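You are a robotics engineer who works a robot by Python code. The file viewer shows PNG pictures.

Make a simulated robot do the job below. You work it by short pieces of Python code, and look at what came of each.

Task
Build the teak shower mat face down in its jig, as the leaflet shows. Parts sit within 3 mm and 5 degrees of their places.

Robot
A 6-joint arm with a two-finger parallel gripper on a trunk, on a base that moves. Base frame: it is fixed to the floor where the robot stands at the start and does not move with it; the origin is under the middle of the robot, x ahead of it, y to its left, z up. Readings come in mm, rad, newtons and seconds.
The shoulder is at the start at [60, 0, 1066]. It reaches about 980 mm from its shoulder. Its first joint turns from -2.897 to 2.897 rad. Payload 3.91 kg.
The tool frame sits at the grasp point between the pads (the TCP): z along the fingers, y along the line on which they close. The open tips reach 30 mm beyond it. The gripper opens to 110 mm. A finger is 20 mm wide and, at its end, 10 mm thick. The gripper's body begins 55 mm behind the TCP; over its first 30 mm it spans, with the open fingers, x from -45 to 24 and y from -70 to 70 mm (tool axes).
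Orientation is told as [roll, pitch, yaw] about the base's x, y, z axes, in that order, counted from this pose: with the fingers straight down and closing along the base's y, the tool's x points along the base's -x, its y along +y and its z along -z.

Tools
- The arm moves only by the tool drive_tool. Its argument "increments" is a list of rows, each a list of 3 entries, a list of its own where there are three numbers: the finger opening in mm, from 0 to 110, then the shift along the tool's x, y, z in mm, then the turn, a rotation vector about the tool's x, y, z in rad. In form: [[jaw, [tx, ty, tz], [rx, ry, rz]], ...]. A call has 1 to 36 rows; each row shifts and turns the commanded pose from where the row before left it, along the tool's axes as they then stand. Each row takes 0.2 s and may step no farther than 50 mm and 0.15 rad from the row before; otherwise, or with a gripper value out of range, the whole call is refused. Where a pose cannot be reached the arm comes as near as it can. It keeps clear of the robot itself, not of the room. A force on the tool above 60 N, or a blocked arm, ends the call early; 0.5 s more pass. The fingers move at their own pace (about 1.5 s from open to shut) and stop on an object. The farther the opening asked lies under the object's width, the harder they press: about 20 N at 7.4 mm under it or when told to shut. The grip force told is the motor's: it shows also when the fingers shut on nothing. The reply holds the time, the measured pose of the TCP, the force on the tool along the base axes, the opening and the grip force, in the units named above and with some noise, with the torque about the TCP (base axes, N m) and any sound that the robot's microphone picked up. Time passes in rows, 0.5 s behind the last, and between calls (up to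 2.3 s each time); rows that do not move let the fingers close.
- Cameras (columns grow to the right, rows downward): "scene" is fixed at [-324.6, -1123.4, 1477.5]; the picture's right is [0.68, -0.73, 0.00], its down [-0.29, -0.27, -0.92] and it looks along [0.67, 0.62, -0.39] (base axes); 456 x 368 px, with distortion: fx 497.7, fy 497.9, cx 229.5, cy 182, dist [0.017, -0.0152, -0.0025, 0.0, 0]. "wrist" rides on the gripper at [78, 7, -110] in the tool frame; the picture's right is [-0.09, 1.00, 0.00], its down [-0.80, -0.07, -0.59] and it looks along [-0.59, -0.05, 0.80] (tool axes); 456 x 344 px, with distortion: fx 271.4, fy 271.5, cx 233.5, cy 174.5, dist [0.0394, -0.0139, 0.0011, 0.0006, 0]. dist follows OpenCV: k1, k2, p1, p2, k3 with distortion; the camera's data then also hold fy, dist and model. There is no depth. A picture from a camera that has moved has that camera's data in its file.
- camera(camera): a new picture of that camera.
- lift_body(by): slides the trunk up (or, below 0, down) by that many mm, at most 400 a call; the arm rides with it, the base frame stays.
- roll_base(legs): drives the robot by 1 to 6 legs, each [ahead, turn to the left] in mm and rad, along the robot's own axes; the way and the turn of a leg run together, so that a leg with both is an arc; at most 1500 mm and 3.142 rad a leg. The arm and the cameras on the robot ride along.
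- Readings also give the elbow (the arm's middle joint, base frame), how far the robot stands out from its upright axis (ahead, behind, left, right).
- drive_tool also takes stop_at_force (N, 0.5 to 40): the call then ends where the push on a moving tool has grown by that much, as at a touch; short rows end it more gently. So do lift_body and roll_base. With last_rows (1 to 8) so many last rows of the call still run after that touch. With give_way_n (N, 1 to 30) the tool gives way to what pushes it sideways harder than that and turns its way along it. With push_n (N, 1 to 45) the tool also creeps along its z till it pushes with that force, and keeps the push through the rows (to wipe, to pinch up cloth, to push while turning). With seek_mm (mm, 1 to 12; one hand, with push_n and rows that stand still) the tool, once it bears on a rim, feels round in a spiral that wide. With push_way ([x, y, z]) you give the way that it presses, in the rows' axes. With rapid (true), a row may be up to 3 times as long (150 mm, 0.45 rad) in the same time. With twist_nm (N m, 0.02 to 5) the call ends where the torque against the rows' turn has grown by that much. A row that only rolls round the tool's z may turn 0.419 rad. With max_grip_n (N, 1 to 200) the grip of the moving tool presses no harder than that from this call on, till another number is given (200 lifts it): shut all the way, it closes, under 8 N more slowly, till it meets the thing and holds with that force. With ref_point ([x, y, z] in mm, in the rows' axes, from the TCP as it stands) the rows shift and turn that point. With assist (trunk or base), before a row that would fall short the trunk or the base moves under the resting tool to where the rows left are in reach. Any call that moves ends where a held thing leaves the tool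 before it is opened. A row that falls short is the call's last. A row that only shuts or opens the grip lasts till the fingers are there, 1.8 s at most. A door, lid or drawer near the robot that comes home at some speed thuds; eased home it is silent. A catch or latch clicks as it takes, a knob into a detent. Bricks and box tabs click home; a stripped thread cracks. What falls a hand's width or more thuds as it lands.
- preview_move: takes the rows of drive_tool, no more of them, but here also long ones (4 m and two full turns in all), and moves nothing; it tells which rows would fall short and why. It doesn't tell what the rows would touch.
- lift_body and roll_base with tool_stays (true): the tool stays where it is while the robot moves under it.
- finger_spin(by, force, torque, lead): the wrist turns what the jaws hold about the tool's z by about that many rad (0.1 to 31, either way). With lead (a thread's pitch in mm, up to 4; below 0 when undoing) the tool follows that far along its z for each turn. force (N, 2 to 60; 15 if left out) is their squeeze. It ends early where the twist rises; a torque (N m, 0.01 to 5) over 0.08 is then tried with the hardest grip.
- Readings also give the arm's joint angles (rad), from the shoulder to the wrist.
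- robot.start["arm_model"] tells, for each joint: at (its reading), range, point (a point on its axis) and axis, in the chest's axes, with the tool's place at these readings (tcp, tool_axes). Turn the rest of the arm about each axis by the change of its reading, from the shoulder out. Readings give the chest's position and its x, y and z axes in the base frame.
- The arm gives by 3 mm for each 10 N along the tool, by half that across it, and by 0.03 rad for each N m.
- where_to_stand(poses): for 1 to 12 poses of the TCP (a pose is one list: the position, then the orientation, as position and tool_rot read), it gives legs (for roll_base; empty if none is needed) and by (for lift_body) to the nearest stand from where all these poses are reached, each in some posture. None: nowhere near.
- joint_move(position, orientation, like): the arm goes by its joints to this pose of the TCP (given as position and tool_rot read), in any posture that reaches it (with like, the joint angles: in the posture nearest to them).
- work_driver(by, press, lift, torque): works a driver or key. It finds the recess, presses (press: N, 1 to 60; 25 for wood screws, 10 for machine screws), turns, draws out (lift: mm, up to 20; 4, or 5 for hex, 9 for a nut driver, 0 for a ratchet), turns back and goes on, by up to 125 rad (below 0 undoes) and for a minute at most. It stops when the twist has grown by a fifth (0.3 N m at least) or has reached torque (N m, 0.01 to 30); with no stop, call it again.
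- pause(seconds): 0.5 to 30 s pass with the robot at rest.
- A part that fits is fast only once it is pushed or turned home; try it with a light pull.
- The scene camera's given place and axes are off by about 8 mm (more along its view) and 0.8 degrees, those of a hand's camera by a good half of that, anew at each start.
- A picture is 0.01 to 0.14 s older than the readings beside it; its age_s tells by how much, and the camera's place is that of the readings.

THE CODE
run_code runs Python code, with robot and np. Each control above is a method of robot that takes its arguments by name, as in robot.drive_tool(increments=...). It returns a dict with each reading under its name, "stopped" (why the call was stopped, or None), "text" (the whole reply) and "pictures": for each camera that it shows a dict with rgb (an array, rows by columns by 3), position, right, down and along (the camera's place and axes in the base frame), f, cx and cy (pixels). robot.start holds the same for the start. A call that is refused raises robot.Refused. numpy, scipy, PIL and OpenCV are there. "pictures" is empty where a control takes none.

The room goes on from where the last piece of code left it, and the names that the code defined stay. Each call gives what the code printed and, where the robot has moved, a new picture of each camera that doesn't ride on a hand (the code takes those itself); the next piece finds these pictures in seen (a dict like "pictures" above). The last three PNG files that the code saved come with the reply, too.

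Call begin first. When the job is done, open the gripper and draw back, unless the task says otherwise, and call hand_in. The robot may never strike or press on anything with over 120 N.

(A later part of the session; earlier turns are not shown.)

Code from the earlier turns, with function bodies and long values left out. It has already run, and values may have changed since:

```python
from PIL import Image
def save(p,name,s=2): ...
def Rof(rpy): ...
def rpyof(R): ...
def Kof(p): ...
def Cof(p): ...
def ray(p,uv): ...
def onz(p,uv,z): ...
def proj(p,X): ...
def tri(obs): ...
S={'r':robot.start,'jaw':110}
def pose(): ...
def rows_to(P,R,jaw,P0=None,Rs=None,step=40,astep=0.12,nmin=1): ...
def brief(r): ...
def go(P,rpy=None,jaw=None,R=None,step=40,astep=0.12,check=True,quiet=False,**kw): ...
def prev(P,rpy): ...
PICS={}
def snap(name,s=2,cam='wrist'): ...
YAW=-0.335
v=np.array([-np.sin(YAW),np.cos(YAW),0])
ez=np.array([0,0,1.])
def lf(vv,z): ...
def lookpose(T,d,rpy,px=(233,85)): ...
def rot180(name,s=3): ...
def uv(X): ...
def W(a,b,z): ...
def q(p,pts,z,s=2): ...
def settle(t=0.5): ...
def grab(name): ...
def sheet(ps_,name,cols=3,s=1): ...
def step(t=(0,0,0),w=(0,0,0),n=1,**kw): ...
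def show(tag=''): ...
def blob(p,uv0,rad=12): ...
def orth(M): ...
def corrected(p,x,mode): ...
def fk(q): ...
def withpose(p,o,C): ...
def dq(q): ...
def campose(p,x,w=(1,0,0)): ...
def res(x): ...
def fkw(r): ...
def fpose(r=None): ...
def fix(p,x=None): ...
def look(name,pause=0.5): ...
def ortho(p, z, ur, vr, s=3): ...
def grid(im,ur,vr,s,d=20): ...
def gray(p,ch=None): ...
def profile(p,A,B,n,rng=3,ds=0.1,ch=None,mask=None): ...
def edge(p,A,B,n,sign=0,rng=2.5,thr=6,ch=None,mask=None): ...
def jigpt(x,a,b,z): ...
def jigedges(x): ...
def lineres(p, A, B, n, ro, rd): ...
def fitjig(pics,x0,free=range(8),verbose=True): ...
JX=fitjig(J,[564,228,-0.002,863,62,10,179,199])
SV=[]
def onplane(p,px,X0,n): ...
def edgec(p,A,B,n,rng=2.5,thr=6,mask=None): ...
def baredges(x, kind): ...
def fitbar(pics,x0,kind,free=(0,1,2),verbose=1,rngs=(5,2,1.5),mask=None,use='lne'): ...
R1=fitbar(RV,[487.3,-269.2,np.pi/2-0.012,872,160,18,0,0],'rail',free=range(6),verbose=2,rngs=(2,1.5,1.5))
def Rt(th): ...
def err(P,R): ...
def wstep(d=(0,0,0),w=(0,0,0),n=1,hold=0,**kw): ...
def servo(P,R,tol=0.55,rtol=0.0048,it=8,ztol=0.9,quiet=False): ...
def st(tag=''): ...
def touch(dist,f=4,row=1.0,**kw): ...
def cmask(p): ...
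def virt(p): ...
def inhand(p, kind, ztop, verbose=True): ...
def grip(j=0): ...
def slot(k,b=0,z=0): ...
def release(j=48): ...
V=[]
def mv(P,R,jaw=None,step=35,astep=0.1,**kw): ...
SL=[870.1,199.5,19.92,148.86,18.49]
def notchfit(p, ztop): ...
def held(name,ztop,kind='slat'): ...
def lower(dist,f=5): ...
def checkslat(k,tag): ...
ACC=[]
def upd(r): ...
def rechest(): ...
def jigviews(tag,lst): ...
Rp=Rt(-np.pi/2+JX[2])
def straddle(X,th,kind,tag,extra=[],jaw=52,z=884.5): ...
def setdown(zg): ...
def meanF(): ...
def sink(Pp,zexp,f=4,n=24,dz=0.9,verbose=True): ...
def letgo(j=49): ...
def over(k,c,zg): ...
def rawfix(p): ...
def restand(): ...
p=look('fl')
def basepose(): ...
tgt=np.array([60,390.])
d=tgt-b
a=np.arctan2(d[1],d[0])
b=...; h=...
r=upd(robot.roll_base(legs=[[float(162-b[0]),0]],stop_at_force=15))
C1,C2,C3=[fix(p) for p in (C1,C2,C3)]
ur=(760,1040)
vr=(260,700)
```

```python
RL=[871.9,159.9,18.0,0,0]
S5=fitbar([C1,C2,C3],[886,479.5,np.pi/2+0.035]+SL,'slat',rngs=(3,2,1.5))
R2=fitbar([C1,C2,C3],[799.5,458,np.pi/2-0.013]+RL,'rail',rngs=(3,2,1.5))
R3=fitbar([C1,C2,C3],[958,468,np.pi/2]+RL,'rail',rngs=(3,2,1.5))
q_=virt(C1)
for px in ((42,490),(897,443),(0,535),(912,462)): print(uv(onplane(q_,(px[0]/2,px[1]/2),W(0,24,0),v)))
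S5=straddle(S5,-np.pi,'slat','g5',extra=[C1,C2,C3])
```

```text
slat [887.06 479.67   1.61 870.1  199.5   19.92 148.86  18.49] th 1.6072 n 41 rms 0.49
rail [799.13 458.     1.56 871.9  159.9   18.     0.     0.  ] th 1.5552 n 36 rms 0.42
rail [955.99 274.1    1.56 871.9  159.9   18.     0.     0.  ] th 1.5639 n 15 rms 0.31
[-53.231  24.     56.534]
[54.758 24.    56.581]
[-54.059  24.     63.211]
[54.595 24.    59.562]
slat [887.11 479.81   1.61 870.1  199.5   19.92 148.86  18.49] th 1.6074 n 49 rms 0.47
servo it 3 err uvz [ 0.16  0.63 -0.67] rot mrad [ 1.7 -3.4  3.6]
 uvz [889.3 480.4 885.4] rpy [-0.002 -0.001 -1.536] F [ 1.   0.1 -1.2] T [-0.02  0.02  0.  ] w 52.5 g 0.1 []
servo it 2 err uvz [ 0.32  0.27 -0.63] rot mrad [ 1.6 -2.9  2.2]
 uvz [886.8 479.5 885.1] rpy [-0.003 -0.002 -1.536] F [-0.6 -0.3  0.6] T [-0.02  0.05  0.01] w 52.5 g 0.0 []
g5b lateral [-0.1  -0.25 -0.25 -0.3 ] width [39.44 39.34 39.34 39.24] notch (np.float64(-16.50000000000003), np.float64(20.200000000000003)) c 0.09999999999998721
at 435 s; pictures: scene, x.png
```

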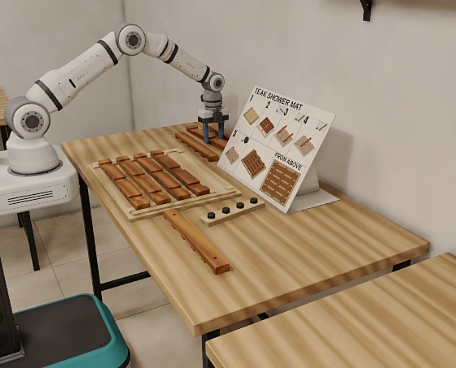

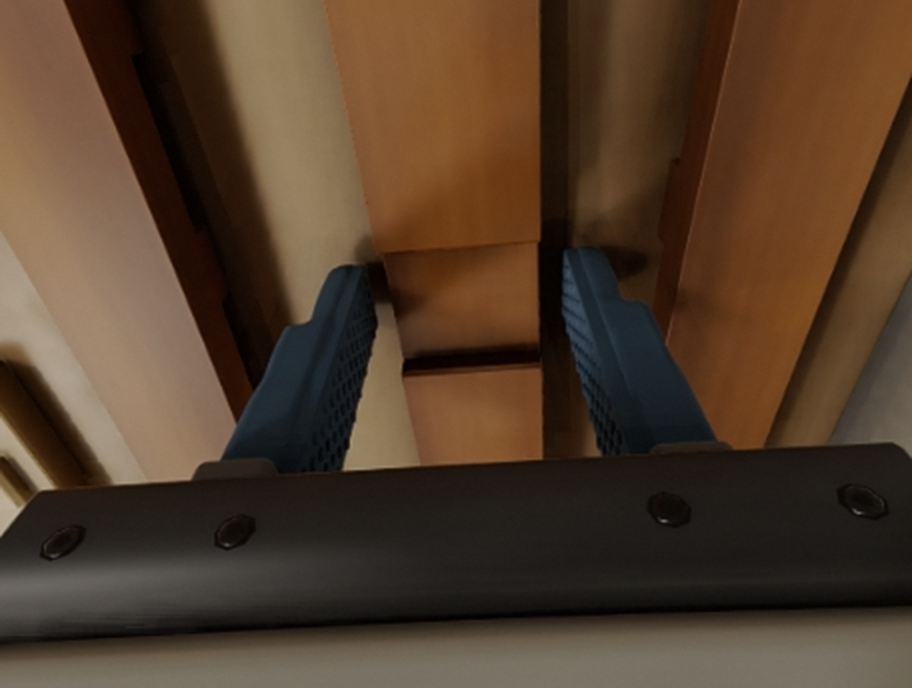

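```python
wstep((0,0,-0.6),hold=2); grip(0); st('shut'); zg=fpose()[0][2]
wstep((0,0,15),n=5,hold=3,stop_at_force=10); st('lifted'); c=held('g5c',870-zg)
wstep((0,0,50),n=3)
mv(W(688,482,950),Rp,step=25); rechest()
Pp=over(2,c,zg)
d=sink(Pp,zg+12.0)
```

```text
shut uvz [887.4 478.7 884.2] rpy [-0.003 -0.002 -1.536] F [1.2 0.4 1. ] T [ 0.01  0.01 -0.05] w 39.5 g 20.2 ['mean force: [-0.2, 0.41, 1.1]']
lifted uvz [886.6 478.7 899.6] rpy [-0.003 -0.002 -1.536] F [-0.4 -0.4 -1.3] T [ 0.01 -0.02 -0.02] w 39.5 g 19.9 ['mean force: [0.18, 0.15, -1.91]']
g5c lateral [0.2  0.15 0.15] width [39.44 39.34 39.34] notch (np.float64(-15.800000000000031), np.float64(21.000000000000004)) c 0.8499999999999863
heading -0.34336 4e-05 2 chest [ 284.161  331.626 1064.972] [0.537 0.746 0.533] reported [ 284.877  331.973 1065.346] rot diff mrad [ 0.243 -0.555 -0.278] 26
h lateral [-1.05 -0.75 -0.05] width [41.34 41.54 39.34] notch (np.float64(-15.700000000000031), np.float64(20.900000000000006)) c 0.8499999999999872
servo it 0 err uvz [-0.32  0.75 -2.86] rot mrad [ 0.8 -0.9  1. ]
 uvz [687.8 226.2 906.5] rpy [-0.002 -0.    -1.574] F [-0.2  0.9 -2.2] T [0.03 0.02 0.  ] w 39.5 g 19.8 []
servo it 5 err uvz [-0.39 -0.06  0.55] rot mrad [ 0.7 -0.9 -0.3]
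 uvz [688.1 227.2 903.5] rpy [-0.001 -0.001 -1.573] F [ 0.8  0.3 -1.9] T [0.01 0.01 0.04] w 39.5 g 19.9 []
[687.689 227.109   0.   ]
0 uvz [688.3 227.  902.7] rpy [-0.001 -0.001 -1.573] F [ 0.2 -0.3 -1.6] T [-0.02 -0.04 -0.02] w 39.5 g 20.1 ['mean force: [0.25, -0.42, -2.03]']
1 uvz [688.2 226.9 901.7] rpy [-0.001 -0.001 -1.573] F [-0.2 -0.1 -0.9] T [0.03 0.03 0.  ] w 39.5 g 19.5 ['mean force: [0.02, -0.19, -1.92]']
2 uvz [687.9 227.2 900.7] rpy [-0.001  0.    -1.574] F [ 0.3  0.5 -1.5] T [-0.01  0.04  0.  ] w 39.5 g 19.9 ['mean force: [0.12, -0.15, -1.8]']
3 uvz [687.7 227.1 899.8] rpy [-0.001 -0.001 -1.574] F [-0.2  0.  -1.4] T [ 0.01 -0.01  0.01] w 39.5 g 20.3 ['mean force: [0.13, -0.32, -2.24]']
4 uvz [687.7 226.2 898.7] rpy [-0.     0.    -1.575] F [ 0.2  1.5 -2.3] T [ 0.03 -0.01  0.01] w 39.5 g 20.0 ['mean force: [0.72, 1.41, -1.58]']
5 uvz [687.2 226.6 897.8] rpy [-0.     0.    -1.577] F [ 1.3 -0.9 -2.4] T [ 0.02 -0.   -0.02] w 39.5 g 20.1 ['mean force: [0.53, -0.4, -1.94]']
6 uvz [687.6 226.2 897.4] rpy [-0.001 -0.001 -1.574] F [ 0.4  0.9 -1.7] T [ 0.06 -0.01 -0.03] w 39.5 g 20.8 ['mean force: [0.24, 0.01, -1.89]']
7 uvz [687.4 226.3 896.7] rpy [-0.002  0.001 -1.576] F [ 0.6  1.7 -0.7] T [ 0.04 -0.01 -0.01] w 39.5 g 19.7 ['mean force: [1.09, 2.16, -0.8]']
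8 uvz [687.8 226.1 896.4] rpy [-0.002  0.001 -1.574] F [1.5 3.4 3.3] T [-0.01  0.06 -0.01] w 39.5 g 19.9 ['mean force: [2.13, 2.84, 2.93]']
9 uvz [687.9 226.  897. ] rpy [-0.001  0.    -1.576] F [ 2.  -0.6  4.3] T [ 0.03  0.1  -0.08] w 39.5 g 19.9 ['mean force: [1.4, -0.86, 5.18]']
expected 896.2 got 897.0
at 460 s; pictures: scene
```

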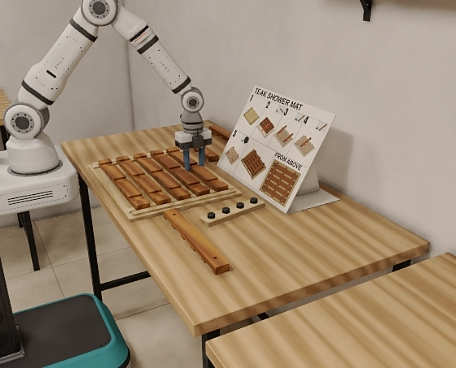

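```python
letgo(48)
M=[]
for i,(b,ya,px) in enumerate(((-150,-1.571,(233,70)),(0,-1.571,(233,60)),(150,-1.571,(233,60)),(150,1.571,(233,70)),(0,1.571,(233,60)),(-150,1.571,(233,60)))):
    rpy=[0,0,YAW+ya]; P=lookpose(slot(0,b,882),235,rpy,px)
    if i==3: mv(W(580,378,1000),Rt(0))
    mv(P,Rof(rpy)); M.append(look('m%d'%i))
rechest(); M=[fix(p) for p in M]; sheet(M,'sheet.png',3,1)
SX=[]
for k in range(-2,3):
    c=uv(slot(k)); x=fitbar(M,[c[0],c[1],np.pi/2+JX[2],882.1,199.5,19.92,148.86,18.49],'slat',free=(0,1,2),verbose=0,rngs=(2,1.5,1.5)); SX.append(x); print(k,(x[:2]-c[:2]).round(2),round((x[2]-np.pi/2-JX[2])*1000,1))
ur=(400,730); ims=[]
for i,b in enumerate((-150,0,150,150,0,-150)):
    vr=(228+b-35,228+b+35); ims.append(grid(ortho(M[i],882.1,ur,vr,3),ur,vr,3))
Image.fromarray(np.hstack(ims)).save('o.png')
```

```text
open uvz [687.5 226.4 895.2] rpy [-0.002 -0.    -1.574] F [-0.3 -0.2  0. ] T [-0.01  0.02  0.02] w 47.6 g 0.1 ['mean force: [-0.18, -0.16, 0.08]']
 uvz [687.  225.4 921.4] rpy [-0.003  0.001 -1.575] F [ 0.2 -0.3  1.6] T [-0.01 -0.03  0.01] w 47.6 g 0.0 []
heading -0.34336 4e-05 2 chest [ 284.205  331.549 1064.907] [0.521 0.71  0.551] reported [ 284.87   331.979 1065.49 ] rot diff mrad [ 0.393 -0.016  0.012] 63
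-2 [0.91 0.16] -0.3
-1 [ 0.85 -0.31] 1.6
0 [ 0.2  -0.34] -0.1
1 [0.59 0.78] -0.2
2 [-0.35 -0.49] -1.0
at 482 s; pictures: scene, sheet.png, o.png
```

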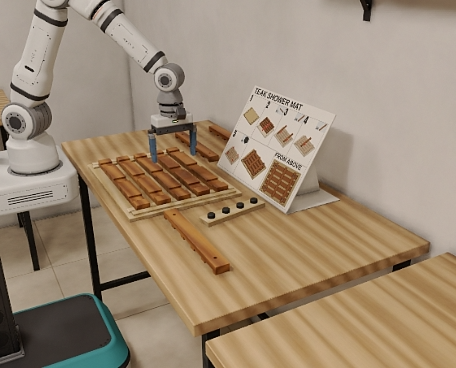

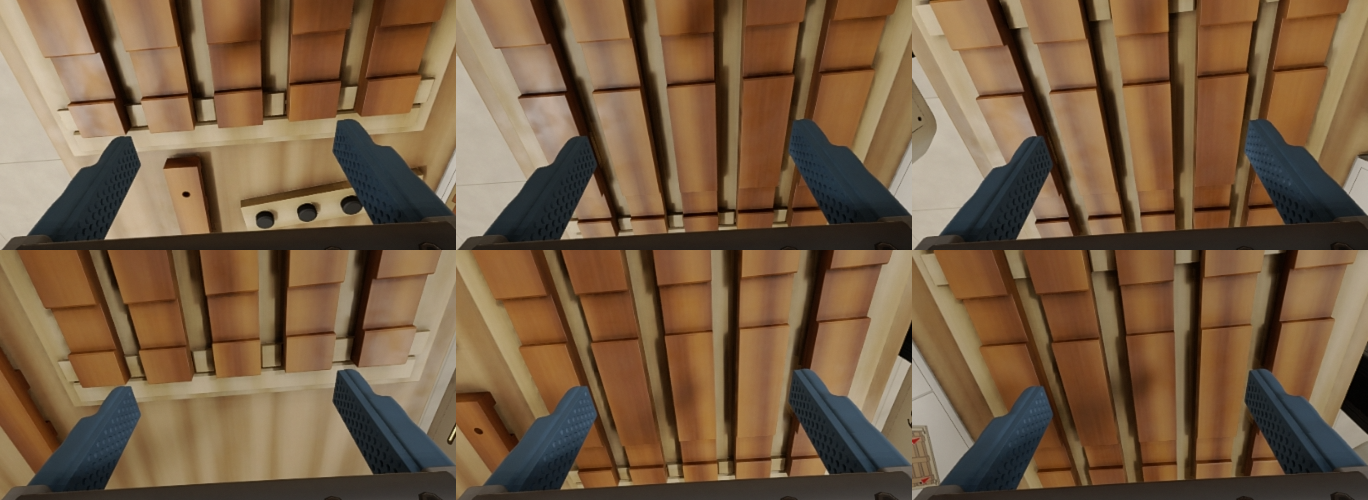

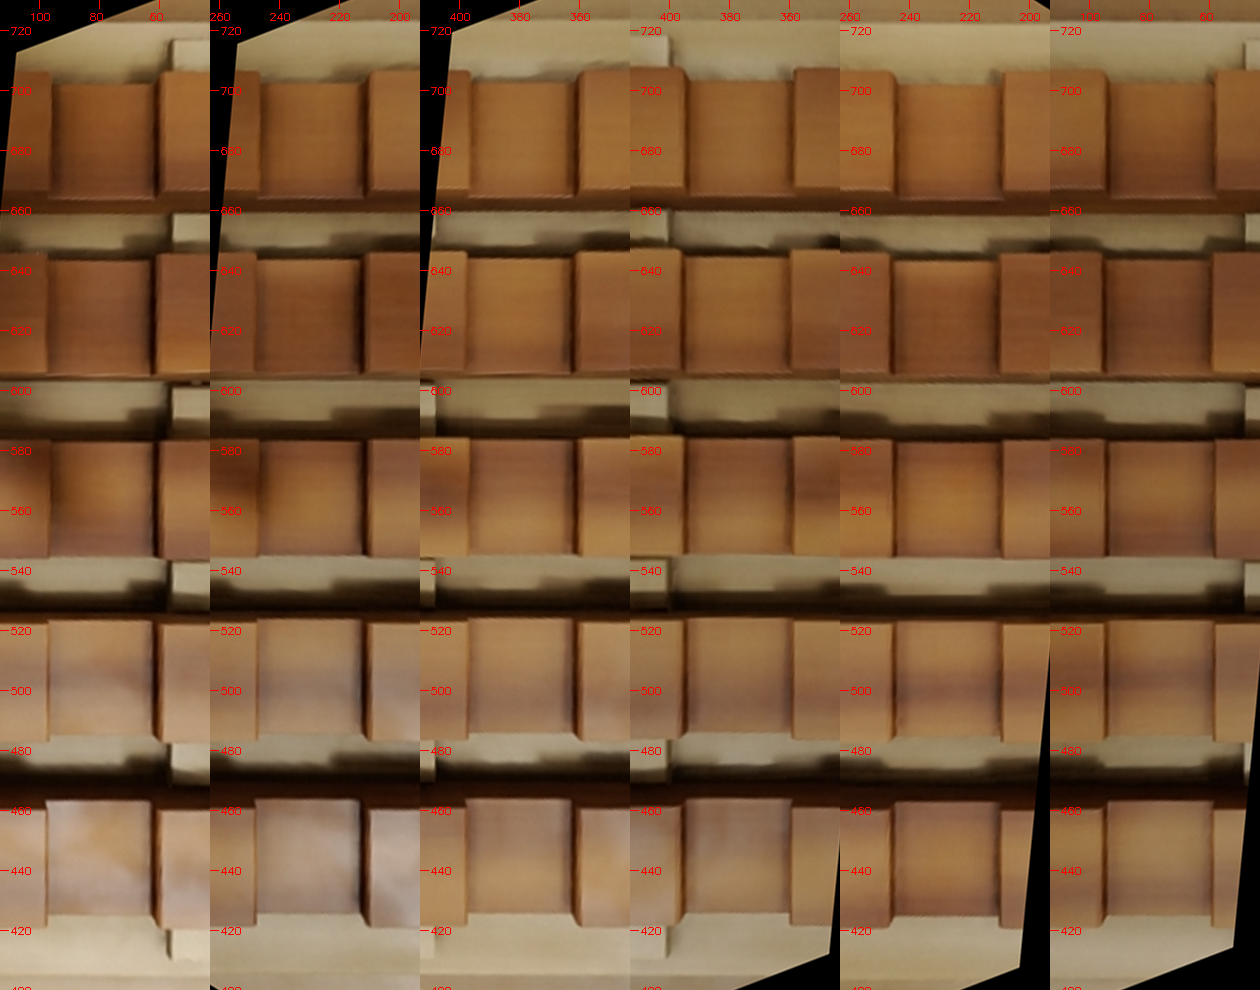

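```python
def holes(pics,X,z=871.9):
    out={-1:[],1:[]}
    for p in pics:
        for s_ in(-1,1):
            H=jigpt(X,s_*124,0,z)
            if (H-p['position'])@p['along']<50: continue
            e=proj(p,H)[0]
            if not(0<e[0]<455 and 0<e[1]<230) or cmask(p)[int(e[1]),int(e[0])]: continue
            rad=int(np.clip(2400/np.linalg.norm(H-p['position']),9,20)); b=blob(p,e,rad)
            if b is not None and np.linalg.norm(b[0]-e)<8: out[s_].append(uv(onz(p,b[0],z))[:2])
    for s_ in out: print(s_,np.round(out[s_],1).tolist())
    c=np.mean([h-s_*124*np.array([np.cos(X[2]),np.sin(X[2])]) for s_ in out for h in out[s_]],0); print('centre by holes',c); return c,out
mv(W(640,330,1000),Rt(0)); mv(W(720,450,1000),Rt(-np.pi/2),jaw=80)
RV2=[]
for i,(b,px) in enumerate(((124,(233,70)),(-124,(233,150)),(-124,(233,110)))):
    rpy=[0,0,YAW-np.pi/2]; P=lookpose(jigpt(R2,b,0,872),215,rpy,px); print(uv(P)); assert uv(P)[1]>340 and P[2]>935
    mv(P,Rof(rpy)); RV2.append(look('r2%d'%i))
R2=fitbar([C1,C2,C3]+RV2,R2,'rail',rngs=(2,1.5)); c,_=holes([C1,C2,C3]+RV2,R2); R2[1]=(R2[1]+2*c[1])/3
def straddle_rail(X,th,tag,jaw=48,over=7.0):
    Rg=Rt(X[2]+th); Pg=W(X[0],X[1],X[3]-over+30)
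    mv(Pg+ez*60,Rg,jaw=jaw); mv(Pg+ez*16,Rg,step=15); servo(Pg+ez*16,Rg,tol=0.8,it=4)
    r=wstep((0,0,-15),n=6,stop_at_force=6); st(); assert not r['stopped']
    servo(Pg,Rg,tol=0.6,ztol=0.5,it=8); st(); held(tag,X[3]-fpose()[0][2],'rail'); save(PICS[tag],'x.png',2)
straddle_rail(R2,-np.pi,'gr2')
```

```text
[799.57  560.845 969.275]
[800.467 367.262 945.694]
[798.083 339.99  959.767]
Traceback (most recent call last):
  File "code56", line 16, in <module>
    rpy=[0,0,YAW-np.pi/2]; P=lookpose(jigpt(R2,b,0,872),215,rpy,px); print(uv(P)); assert uv(P)[1]>340 and P[2]>935
                                                                                          ^^^^^^^^^^^^^^^^^^^^^^^^^
AssertionError
at 493 s; pictures: scene
```

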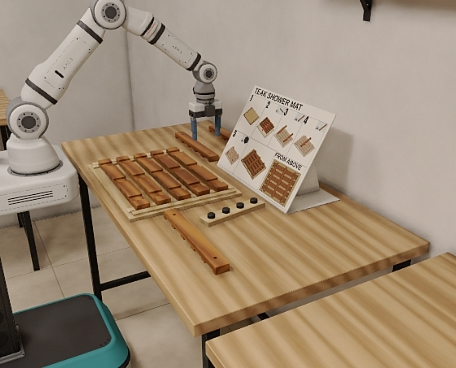

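```python
R2=fitbar([C1,C2,C3]+RV2,R2,'rail',rngs=(2,1.5)); c,_=holes([C1,C2,C3]+RV2,R2); R2[1]=(R2[1]+2*c[1])/3
def straddle_rail(X,th,tag,jaw=48,over=7.0):
    Rg=Rt(X[2]+th); Pg=W(X[0],X[1],X[3]-over+30)
    mv(Pg+ez*60,Rg,jaw=jaw); mv(Pg+ez*16,Rg,step=15); servo(Pg+ez*16,Rg,tol=0.8,it=4)
    r=wstep((0,0,-15),n=6,stop_at_force=6); st(); assert not r['stopped']
    servo(Pg,Rg,tol=0.6,ztol=0.5,it=8); st(); held(tag,X[3]-fpose()[0][2],'rail'); save(PICS[tag],'x.png',2)
straddle_rail(R2,-np.pi,'gr2'); print(R2)
```

```text
rail [799.21 458.09   1.56 871.9  159.9   18.     0.     0.  ] th 1.5563 n 57 rms 0.35
-1 [[797.4, 334.8], [797.3, 333.6], [797.7, 334.9]]
1 [[800.7, 581.8], [801.5, 582.1], [801.0, 582.3]]
centre by holes [799.263 458.24 ]
servo it 3 err uvz [-0.75 -0.64 -1.05] rot mrad [-0.1  1.4  1.3]
 uvz [799.4 458.1 896.2] rpy [ 0.    -0.    -1.587] F [0.1 0.8 0.4] T [-0.01 -0.01 -0.04] w 47.9 g 0.1 []
servo it 2 err uvz [ 0.06  0.01 -0.22] rot mrad [-0.1  1.4  1.3]
 uvz [799.1 458.2 895.1] rpy [ 0.001  0.    -1.587] F [-0.1 -0.1  0.1] T [0.02 0.01 0.  ] w 47.9 g 0.0 []
gr2 lateral [0.2  0.1  0.3  0.05 0.05] width [36.2 36.  35.2 35.7 35.7] notch None c None
[799.213 458.189   1.556 871.9   159.9    18.      0.      0.   ]
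at 500 s; pictures: scene, x.png
```

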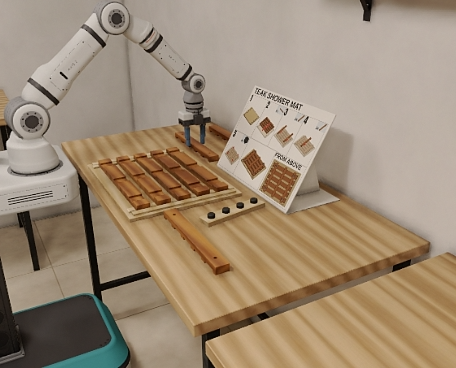

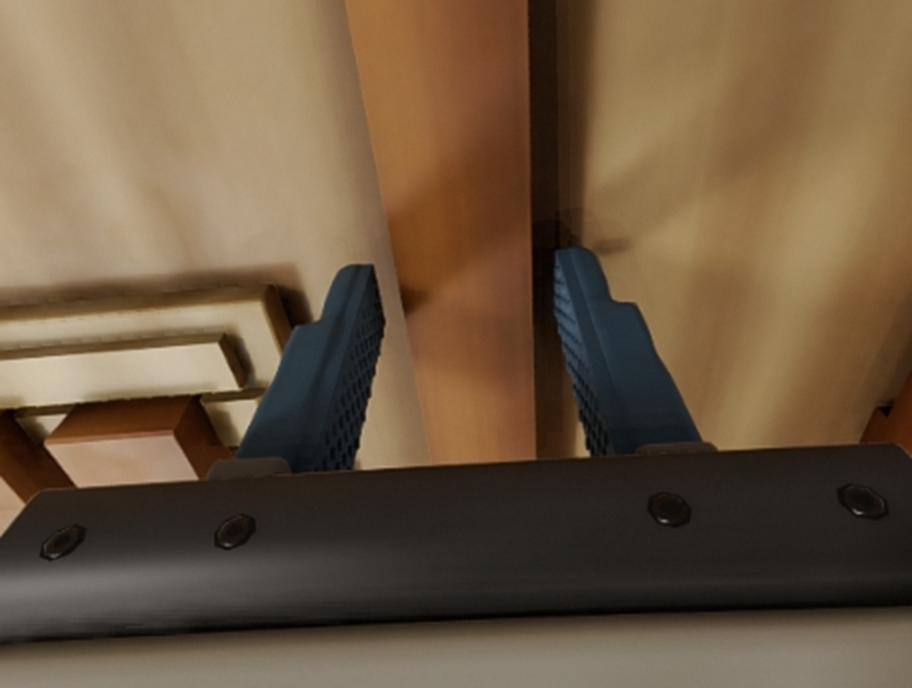

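```python
def pickrail(X,tag):
    grip(0); st('shut'); Pq,Rq=fpose(); off=Rq.T@(W(X[0],X[1],X[3])-Pq); print('rail top centre in tool frame',off)
    wstep((0,0,12),n=4,hold=3,stop_at_force=10); st('lifted'); held(tag,X[3]-Pq[2],'rail'); wstep((0,0,55),n=4); return Pq[2],off
zg,off=pickrail(R2,'gr2b')
mv(W(620,450,965),Rt(-np.pi/2),step=25); mv(W(565,378,965),Rt(JX[2]),step=20,astep=0.08)
Rr=Rt(JX[2])
def overrail(b,zg,off):
    Pp=jigpt(JX,0.45,b,0)-Rr[:,0]*off[0]; zs=zg+18.3
    mv(Pp+ez*(zs+22),Rr,step=12); held('hr',871.9-zg,'rail'); servo(Pp+ez*(zs+19),Rr,tol=0.7,ztol=1.5,it=8); st()
    r=wstep((0,0,-8),n=8,stop_at_force=4); st(); assert not r['stopped']
    servo(Pp+ez*(zs+11),Rr,tol=0.5,ztol=1.5,it=10); st(); print('target',uv(Pp),'seat z',zs); save(look('hr2'),'x.png',2); return Pp,zs
Pp,zs=overrail(149.9,zg,off)
```

```text
shut uvz [798.1 458.6 894.6] rpy [ 0.003  0.008 -1.585] F [-0.9  1.   0.6] T [0.17 0.02 0.06] w 35.5 g 20.0 ['mean force: [-0.09, 0.37, 0.23]']
rail top centre in tool frame [-0.537  1.064 22.655]
lifted uvz [797.9 457.5 907.5] rpy [ 0.005  0.009 -1.586] F [-0.4  0.1 -1.3] T [ 0.    0.   -0.02] w 35.5 g 20.4 ['mean force: [-0.33, 0.18, -1.4]']
gr2b lateral [0.25 0.1  0.15 0.15] width [36.1 35.6 35.5 35.5] notch None c None
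hr lateral [0.25 0.15 0.15 0.2 ] width [36.1 35.5 35.5 35.4] notch None c None
servo it 2 err uvz [-0.44  0.41  0.03] rot mrad [-0.4 -1.2 -3.2]
 uvz [564.4 377.7 931.8] rpy [0.    0.001 0.001] F [-0.2  0.2 -0.7] T [-0.04 -0.   -0.01] w 35.5 g 19.5 []
 uvz [562.9 379.9 922.7] rpy [ 0.001 -0.004  0.   ] F [-1.1 -1.  -0.3] T [ 0.05 -0.12 -0.03] w 35.5 g 20.2 []
servo it 3 err uvz [-0.15  0.28  1.32] rot mrad [-0.7 -1.4 -1.1]
 uvz [564.1 377.9 922.5] rpy [ 0.001  0.001 -0.001] F [ 0.3  0.3 -1.6] T [ 0.01 -0.02 -0.04] w 35.5 g 19.8 []
target [563.971 378.162   0.   ] seat z 912.8552456654238
at 519 s; pictures: scene, x.png
```

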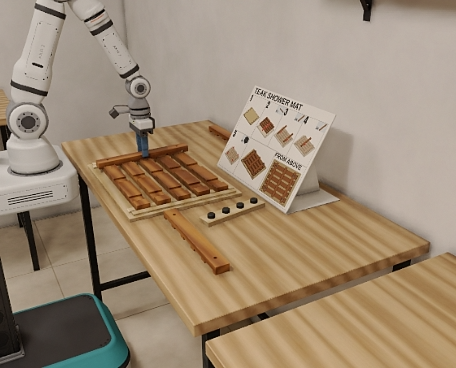

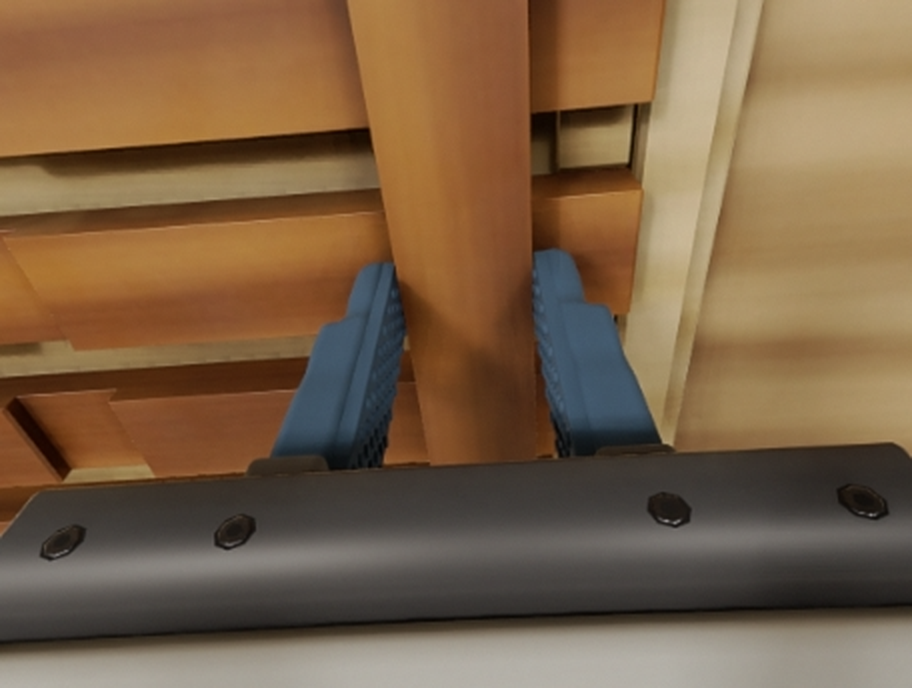

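```python
def sinkr(Pp,zexp,f=6,n=26,dz=0.9,zin=5.0):
    for k in range(n):
        P=fpose()[0]; e=Pp-P; e[2]=0; ne=np.linalg.norm(e); inside=P[2]<zexp+zin
        d=e*0.55 if (ne>0.5 and not inside) else e*0
        wstep(d-ez*(dz if (ne<0.95 or inside) else 0),hold=3); st(k)
        if meanF()[2]>f: break
    z=fpose()[0][2]; print('expected',round(zexp,1),'got',round(z,1)); return z-zexp
d=sinkr(Pp,zs)
```

```text
0 uvz [564.  378.4 922.3] rpy [0. 0. 0.] F [-0.3 -0.4 -2.5] T [-0.02 -0.01  0.03] w 35.5 g 19.7 ['mean force: [0.29, -0.15, -1.09]']
1 uvz [564.7 377.9 921.7] rpy [ 0.     0.004 -0.001] F [-0.8  0.1 -1.1] T [ 0.    0.09 -0.01] w 35.5 g 20.7 ['mean force: [-0.74, 0.13, -0.84]']
2 uvz [564.6 377.5 920.1] rpy [-0.     0.006 -0.001] F [-0.1  0.9 -0.3] T [ 0.    0.15 -0.05] w 35.5 g 20.2 ['mean force: [-0.58, 0.51, -0.24]']
3 uvz [563.7 378.4 919.7] rpy [-0.    -0.001  0.   ] F [-0.1 -0.1 -1.2] T [-0.03 -0.03  0.01] w 35.5 g 20.1 ['mean force: [0.46, -0.31, -1.52]']
4 uvz [563.4 378.4 919.7] rpy [-0.  0.  0.] F [-0.   0.9 -1.1] T [-0.02 -0.02  0.02] w 35.5 g 19.6 ['mean force: [-0.06, -0.29, -1.24]']
5 uvz [564.1 378.2 918.2] rpy [-0.001  0.    -0.   ] F [ 1.   0.5 -0.4] T [ 0.01 -0.02  0.  ] w 35.5 g 19.9 ['mean force: [-0.27, -0.67, -1.26]']
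6 uvz [563.8 378.  917.1] rpy [-0.    -0.001 -0.001] F [ 0.1  0.3 -0.8] T [-0.02 -0.03 -0.02] w 35.5 g 19.5 ['mean force: [0.09, -0.26, -1.2]']
7 uvz [564.3 378.2 916.7] rpy [-0.001 -0.001 -0.001] F [ 0.3 -0.3 -1.4] T [ 0.   -0.06 -0.06] w 35.5 g 20.2 ['mean force: [-0.54, -0.29, -0.97]']
8 uvz [564.5 378.4 915.4] rpy [-0.002  0.002 -0.001] F [-2.2 -2.5 -0.1] T [-0.06  0.05 -0.08] w 35.5 g 19.6 ['mean force: [-2.27, -1.43, -0.11]']
9 uvz [564.6 378.4 913.9] rpy [ 0.001  0.004 -0.001] F [-0.1 -0.3  0. ] T [ 0.04  0.16 -0.06] w 35.5 g 20.0 ['mean force: [-0.03, -0.1, -0.51]']
10 uvz [563.8 378.3 913.8] rpy [-0.001  0.003 -0.002] F [ 0.7 -1.8  0.2] T [-0.05  0.08 -0.07] w 35.5 g 20.0 ['mean force: [1.01, -2.51, -0.2]']
11 uvz [564.1 378.5 913.6] rpy [ 0.001  0.004 -0.001] F [0. 0. 0.] T [ 0.04  0.13 -0.04] w 35.5 g 20.4 ['mean force: [0.5, -0.41, 0.08]']
12 uvz [564.7 378.2 912.8] rpy [0.    0.002 0.   ] F [0.2 0.3 3. ] T [-0.03  0.11 -0.06] w 35.5 g 19.7 ['mean force: [0.4, -0.32, 1.51]']
13 uvz [564.5 378.5 912.4] rpy [-0.     0.004  0.   ] F [-1.3 -3.2  4. ] T [-0.03  0.05 -0.05] w 35.5 g 19.5 ['mean force: [-1.96, -2.76, 3.73]']
14 uvz [564.5 378.1 912.4] rpy [-0.     0.004 -0.001] F [-1.  -2.9  7.3] T [-0.04  0.09 -0.05] w 35.5 g 20.1 ['mean force: [-2.42, -2.87, 6.34]']
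expected 912.9 got 912.4
at 533 s; pictures: scene
```

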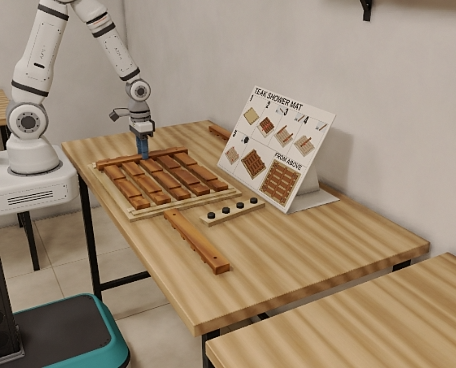

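```python
wstep((0,0,1.5),hold=2); release(46); st('open'); wstep((0,0,25),n=5,stop_at_force=5); st()
S['jaw']=4; wstep(hold=6); st()
def press(P,F=25,ztop=890):
    mv(np.array([P[0],P[1],ztop+30+10]),Rr,step=25); r=touch(16,3,1.0); z0=fpose()[0][2]
    r=upd(robot.drive_tool(increments=[[S['jaw'],[0,0,0],[0,0,0]]]*8,push_n=F)); st('press'); z1=fpose()[0][2]
    print('  touch top z %.1f, pressed top z %.1f'%(z0-30,z1-30)); wstep((0,0,18),n=4); return z0-30,z1-30
press(jigpt(JX,0,150,0),25)
```

```text
open uvz [564.9 379.4 911.9] rpy [-0.002  0.002 -0.001] F [-0.5  0.2 -0.5] T [ 0.02 -0.05 -0.01] w 45.5 g 0.0 ['mean force: [0.17, 0.05, -0.3]']
 uvz [564.2 378.1 937.5] rpy [-0.002  0.002 -0.001] F [ 0.6 -0.8 -0.2] T [ 0.    0.   -0.03] w 45.5 g 0.1 []
 uvz [564.2 378.1 937. ] rpy [-0.002  0.004 -0.001] F [ 0.3  0.5 -0.2] T [0.01 0.01 0.02] w 3.0 g 0.0 ['mean force: [0.16, 0.17, -0.09]']
press uvz [564.4 378.5 919.4] rpy [ 0.002 -0.003 -0.001] F [-1.4  1.2 23.8] T [-0.04  0.17  0.02] w 3.0 g 0.0 ['mean force: [-0.71, 1.18, 22.37]']
  touch top z 889.4, pressed top z 889.4
at 545 s; pictures: scene
```

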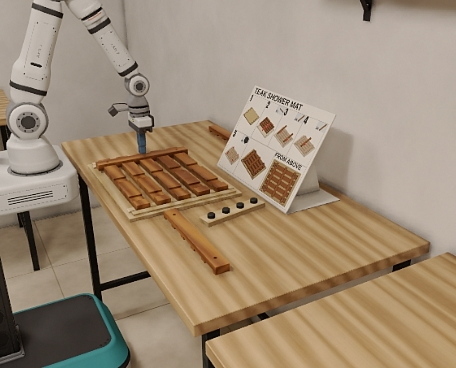

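```python
press(jigpt(JX,-105,150,0),35); press(jigpt(JX,105,150,0),35)
mv(W(564,378,975),Rr,jaw=110)
V=[]
for i,(T,ya,px,d) in enumerate(((jigpt(JX,0,132,882),1.571,(233,175),235),(jigpt(JX,0,168,882),-1.571,(233,175),235))):
    rpy=[0,0,YAW+ya]; P=lookpose(T,d,rpy,px); print(uv(P)); P[2]=max(P[2],945)
    if i==1: mv(W(564,380,975),Rt(0))
    mv(P,Rof(rpy)); V.append(look('rv%d'%i)); save(V[-1],'rv%d.png'%i,3)
```

```text
PREVIEW would fall short: row 3, 4, 5 (row 3: joint 3 at its end (1 is at the shoulder); short by 4.0 mm and 0.0 rad; the last pose is in reach with the trunk moved by -100.0 mm; with assist the robot looks for a place from which the rows are in reach)
Traceback (most recent call last):
  File "code61", line 1, in <module>
    press(jigpt(JX,-105,150,0),35); press(jigpt(JX,105,150,0),35)
    ~~~~~^^^^^^^^^^^^^^^^^^^^^^^^^
  File "code60", line 4, in press
    mv(np.array([P[0],P[1],ztop+30+10]),Rr,step=25); r=touch(16,3,1.0); z0=fpose()[0][2]
    ~~^^^^^^^^^^^^^^^^^^^^^^^^^^^^^^^^^^^^^^^^^^^^^
  File "code35", line 6, in mv
    if 'every row is in reach' not in t: print('PREVIEW',t); raise RuntimeError('not in reach, not moved')
                                                             ^^^^^^^^^^^^^^^^^^^^^^^^^^^^^^^^^^^^^^^^^^^^^
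RuntimeError: not in reach, not moved
at 545 s; pictures: scene
```

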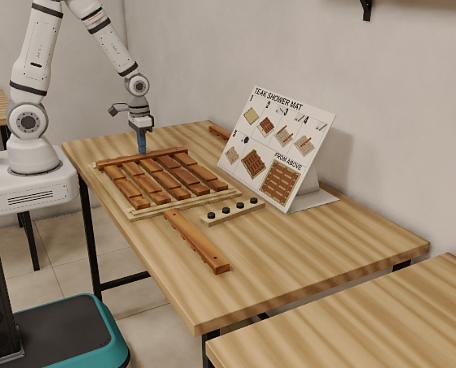

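```python
press(jigpt(JX,-62,150,0),35); press(jigpt(JX,105,150,0),35)
mv(W(564,378,975),Rr,jaw=110)
V=[]
for i,(T,ya,px,d) in enumerate(((jigpt(JX,0,132,882),1.571,(233,175),235),(jigpt(JX,0,168,882),-1.571,(233,175),235))):
    rpy=[0,0,YAW+ya]; P=lookpose(T,d,rpy,px); print(uv(P)); P[2]=max(P[2],945)
    if i==1: mv(W(564,380,975),Rt(0))
    mv(P,Rof(rpy)); V.append(look('rv%d'%i)); save(V[-1],'rv%d.png'%i,3)
```

```text
press uvz [506.6 377.8 918.9] rpy [ 0.002  0.004 -0.001] F [-5.6  2.3 27.3] T [ 0.06 -0.01  0.  ] w 3.2 g 0.1 ['mean force: [-1.17, 1.42, 13.21]', 'out of reach, approached as far as the arm can: row 2 (row 2: joint 3 at its end (1 is at the shoulder); short by 0.0 mm and 0.0 rad)']
  touch top z 892.5, pressed top z 888.9
press uvz [671.2 377.8 918.9] rpy [-0.003 -0.006 -0.   ] F [-0.6 -1.2 34.6] T [0.02 0.3  0.01] w 2.9 g 0.1 ['mean force: [-0.55, -1.25, 29.11]']
  touch top z 889.8, pressed top z 888.9
[558.247 298.825 960.732]
[569.893 457.697 960.732]
at 571 s; pictures: scene, rv0.png, rv1.png
```

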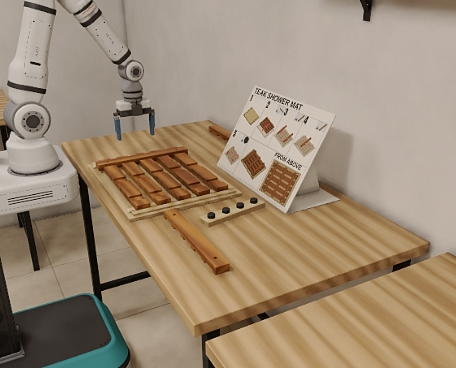

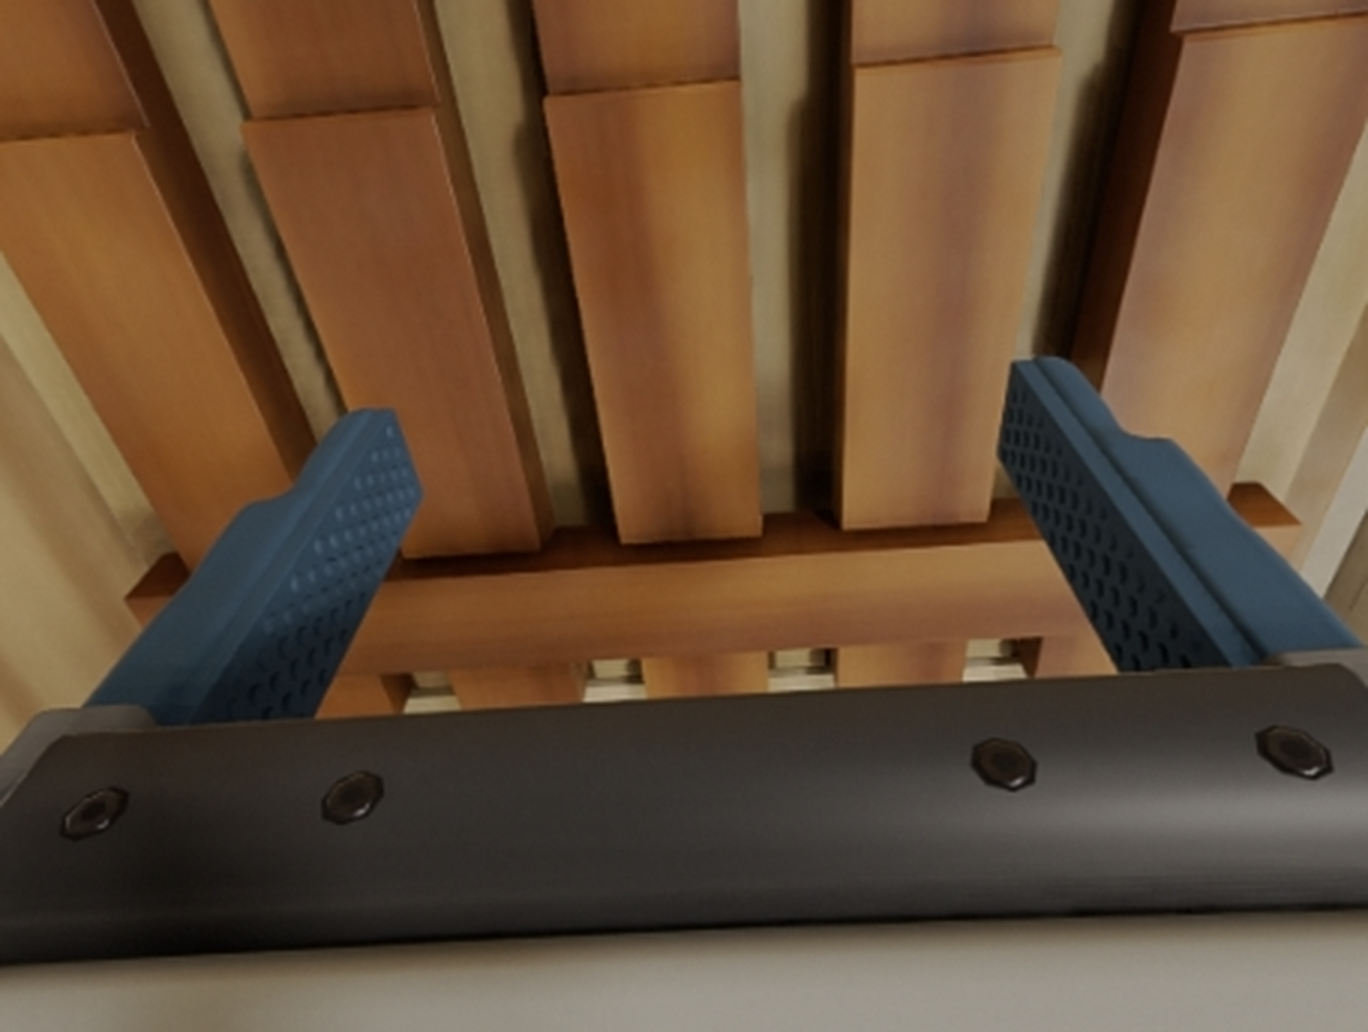

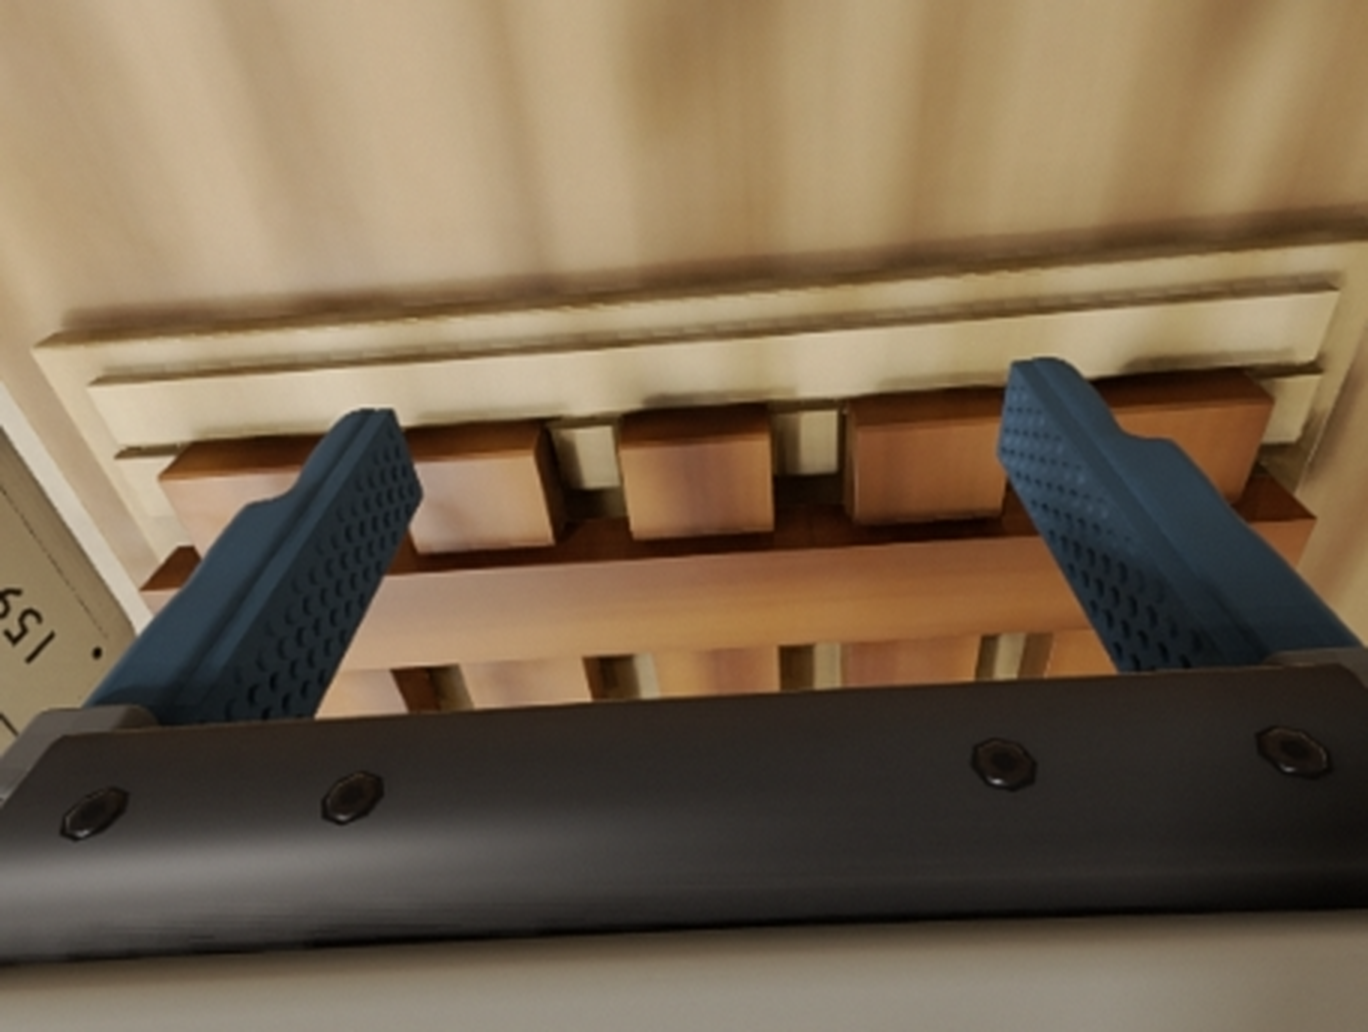

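```python
mv(W(540,150,975),Rt(-np.pi/2),jaw=80)
RV1=[]
for i,(b,px) in enumerate(((124,(233,70)),(124,(233,130)),(-124,(233,190)))):
    rpy=[0,0,YAW-np.pi/2]; P=lookpose(jigpt(R1,b,0,872),215 if i<2 else 240,rpy,px); print(uv(P)); assert P[2]>935
    mv(P,Rof(rpy)); RV1.append(look('r1%d'%i))
print(R1); R1n=fitbar(RV1,list(R1[:3])+RL,'rail',rngs=(2,1.5)); c,_=holes(RV1,R1n)
R1n[:3]=(R1n[:3]+R1[:3])/2; R1n[1]=(R1n[1]+c[1])/2; print(R1n)
straddle_rail(R1n,-np.pi,'gr1',over=6.5)
```

```text
[ 487.383 -166.499  969.275]
[ 490.963 -125.657  953.304]
[ 493.014 -318.567  946.563]
PREVIEW would fall short: row 6 (row 6: the arm is stretched; short by 5.0 mm and 0.0 rad; the last pose is in reach with the trunk moved by 50.0 mm; with assist the robot looks for a place from which the rows are in reach)
Traceback (most recent call last):
  File "code63", line 5, in <module>
    mv(P,Rof(rpy)); RV1.append(look('r1%d'%i))
    ~~^^^^^^^^^^^^
  File "code35", line 6, in mv
    if 'every row is in reach' not in t: print('PREVIEW',t); raise RuntimeError('not in reach, not moved')
                                                             ^^^^^^^^^^^^^^^^^^^^^^^^^^^^^^^^^^^^^^^^^^^^^
RuntimeError: not in reach, not moved
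at 578 s; pictures: scene
```

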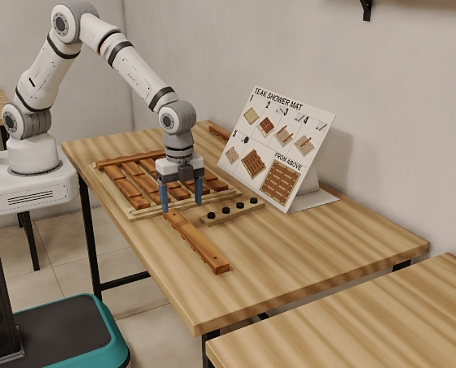

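```python
print(R1); R1n=fitbar(RV1,list(R1[:3])+RL,'rail',rngs=(2,1.5),free=(0,1)); c,_=holes(RV1,R1n)
R1n[:3]=(R1n[:3]+R1[:3])/2; R1n[1]=(R1n[1]+c[1])/2; print(R1n)
straddle_rail(R1n,-np.pi,'gr1',over=6.5)
```

```text
[ 487.468 -269.355    1.559  871.808  159.884   17.994    0.       0.   ]
numpy/_core/fromnumeric.py:3860: RuntimeWarning: Mean of empty slice.
  return _methods._mean(a, axis=axis, dtype=dtype,
numpy/_core/_methods.py:144: RuntimeWarning: invalid value encountered in scalar divide
  ret = ret.dtype.type(ret / rcount)
rail [ 487.47 -269.36    1.56  871.9   159.9    18.      0.      0.  ] th 1.5595 n 0 rms nan
-1 []
1 []
centre by holes nan
Traceback (most recent call last):
  File "code64", line 2, in <module>
    R1n[:3]=(R1n[:3]+R1[:3])/2; R1n[1]=(R1n[1]+c[1])/2; print(R1n)
                                               ~^^^
IndexError: invalid index to scalar variable.
at 578 s; pictures: none, as the robot has not moved
```

```python
print(len(RV1)); sheet(RV1,'sheet.png',2,2)
mv(W(480,-200,1040),Rt(-np.pi/2)); D1=look('D1')
mv(W(470,-170,1060),Rt(-0.3)); D2=look('D2')
ur=(420,560); vr=(-450,10)
Image.fromarray(np.vstack([grid(ortho(p,871.9,ur,vr,2),ur,vr,2,20) for p in (SV[1],PICS['g1'],D1,D2)])).save('o.png')
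```

```text
2
at 583 s; pictures: scene, sheet.png, o.png
```

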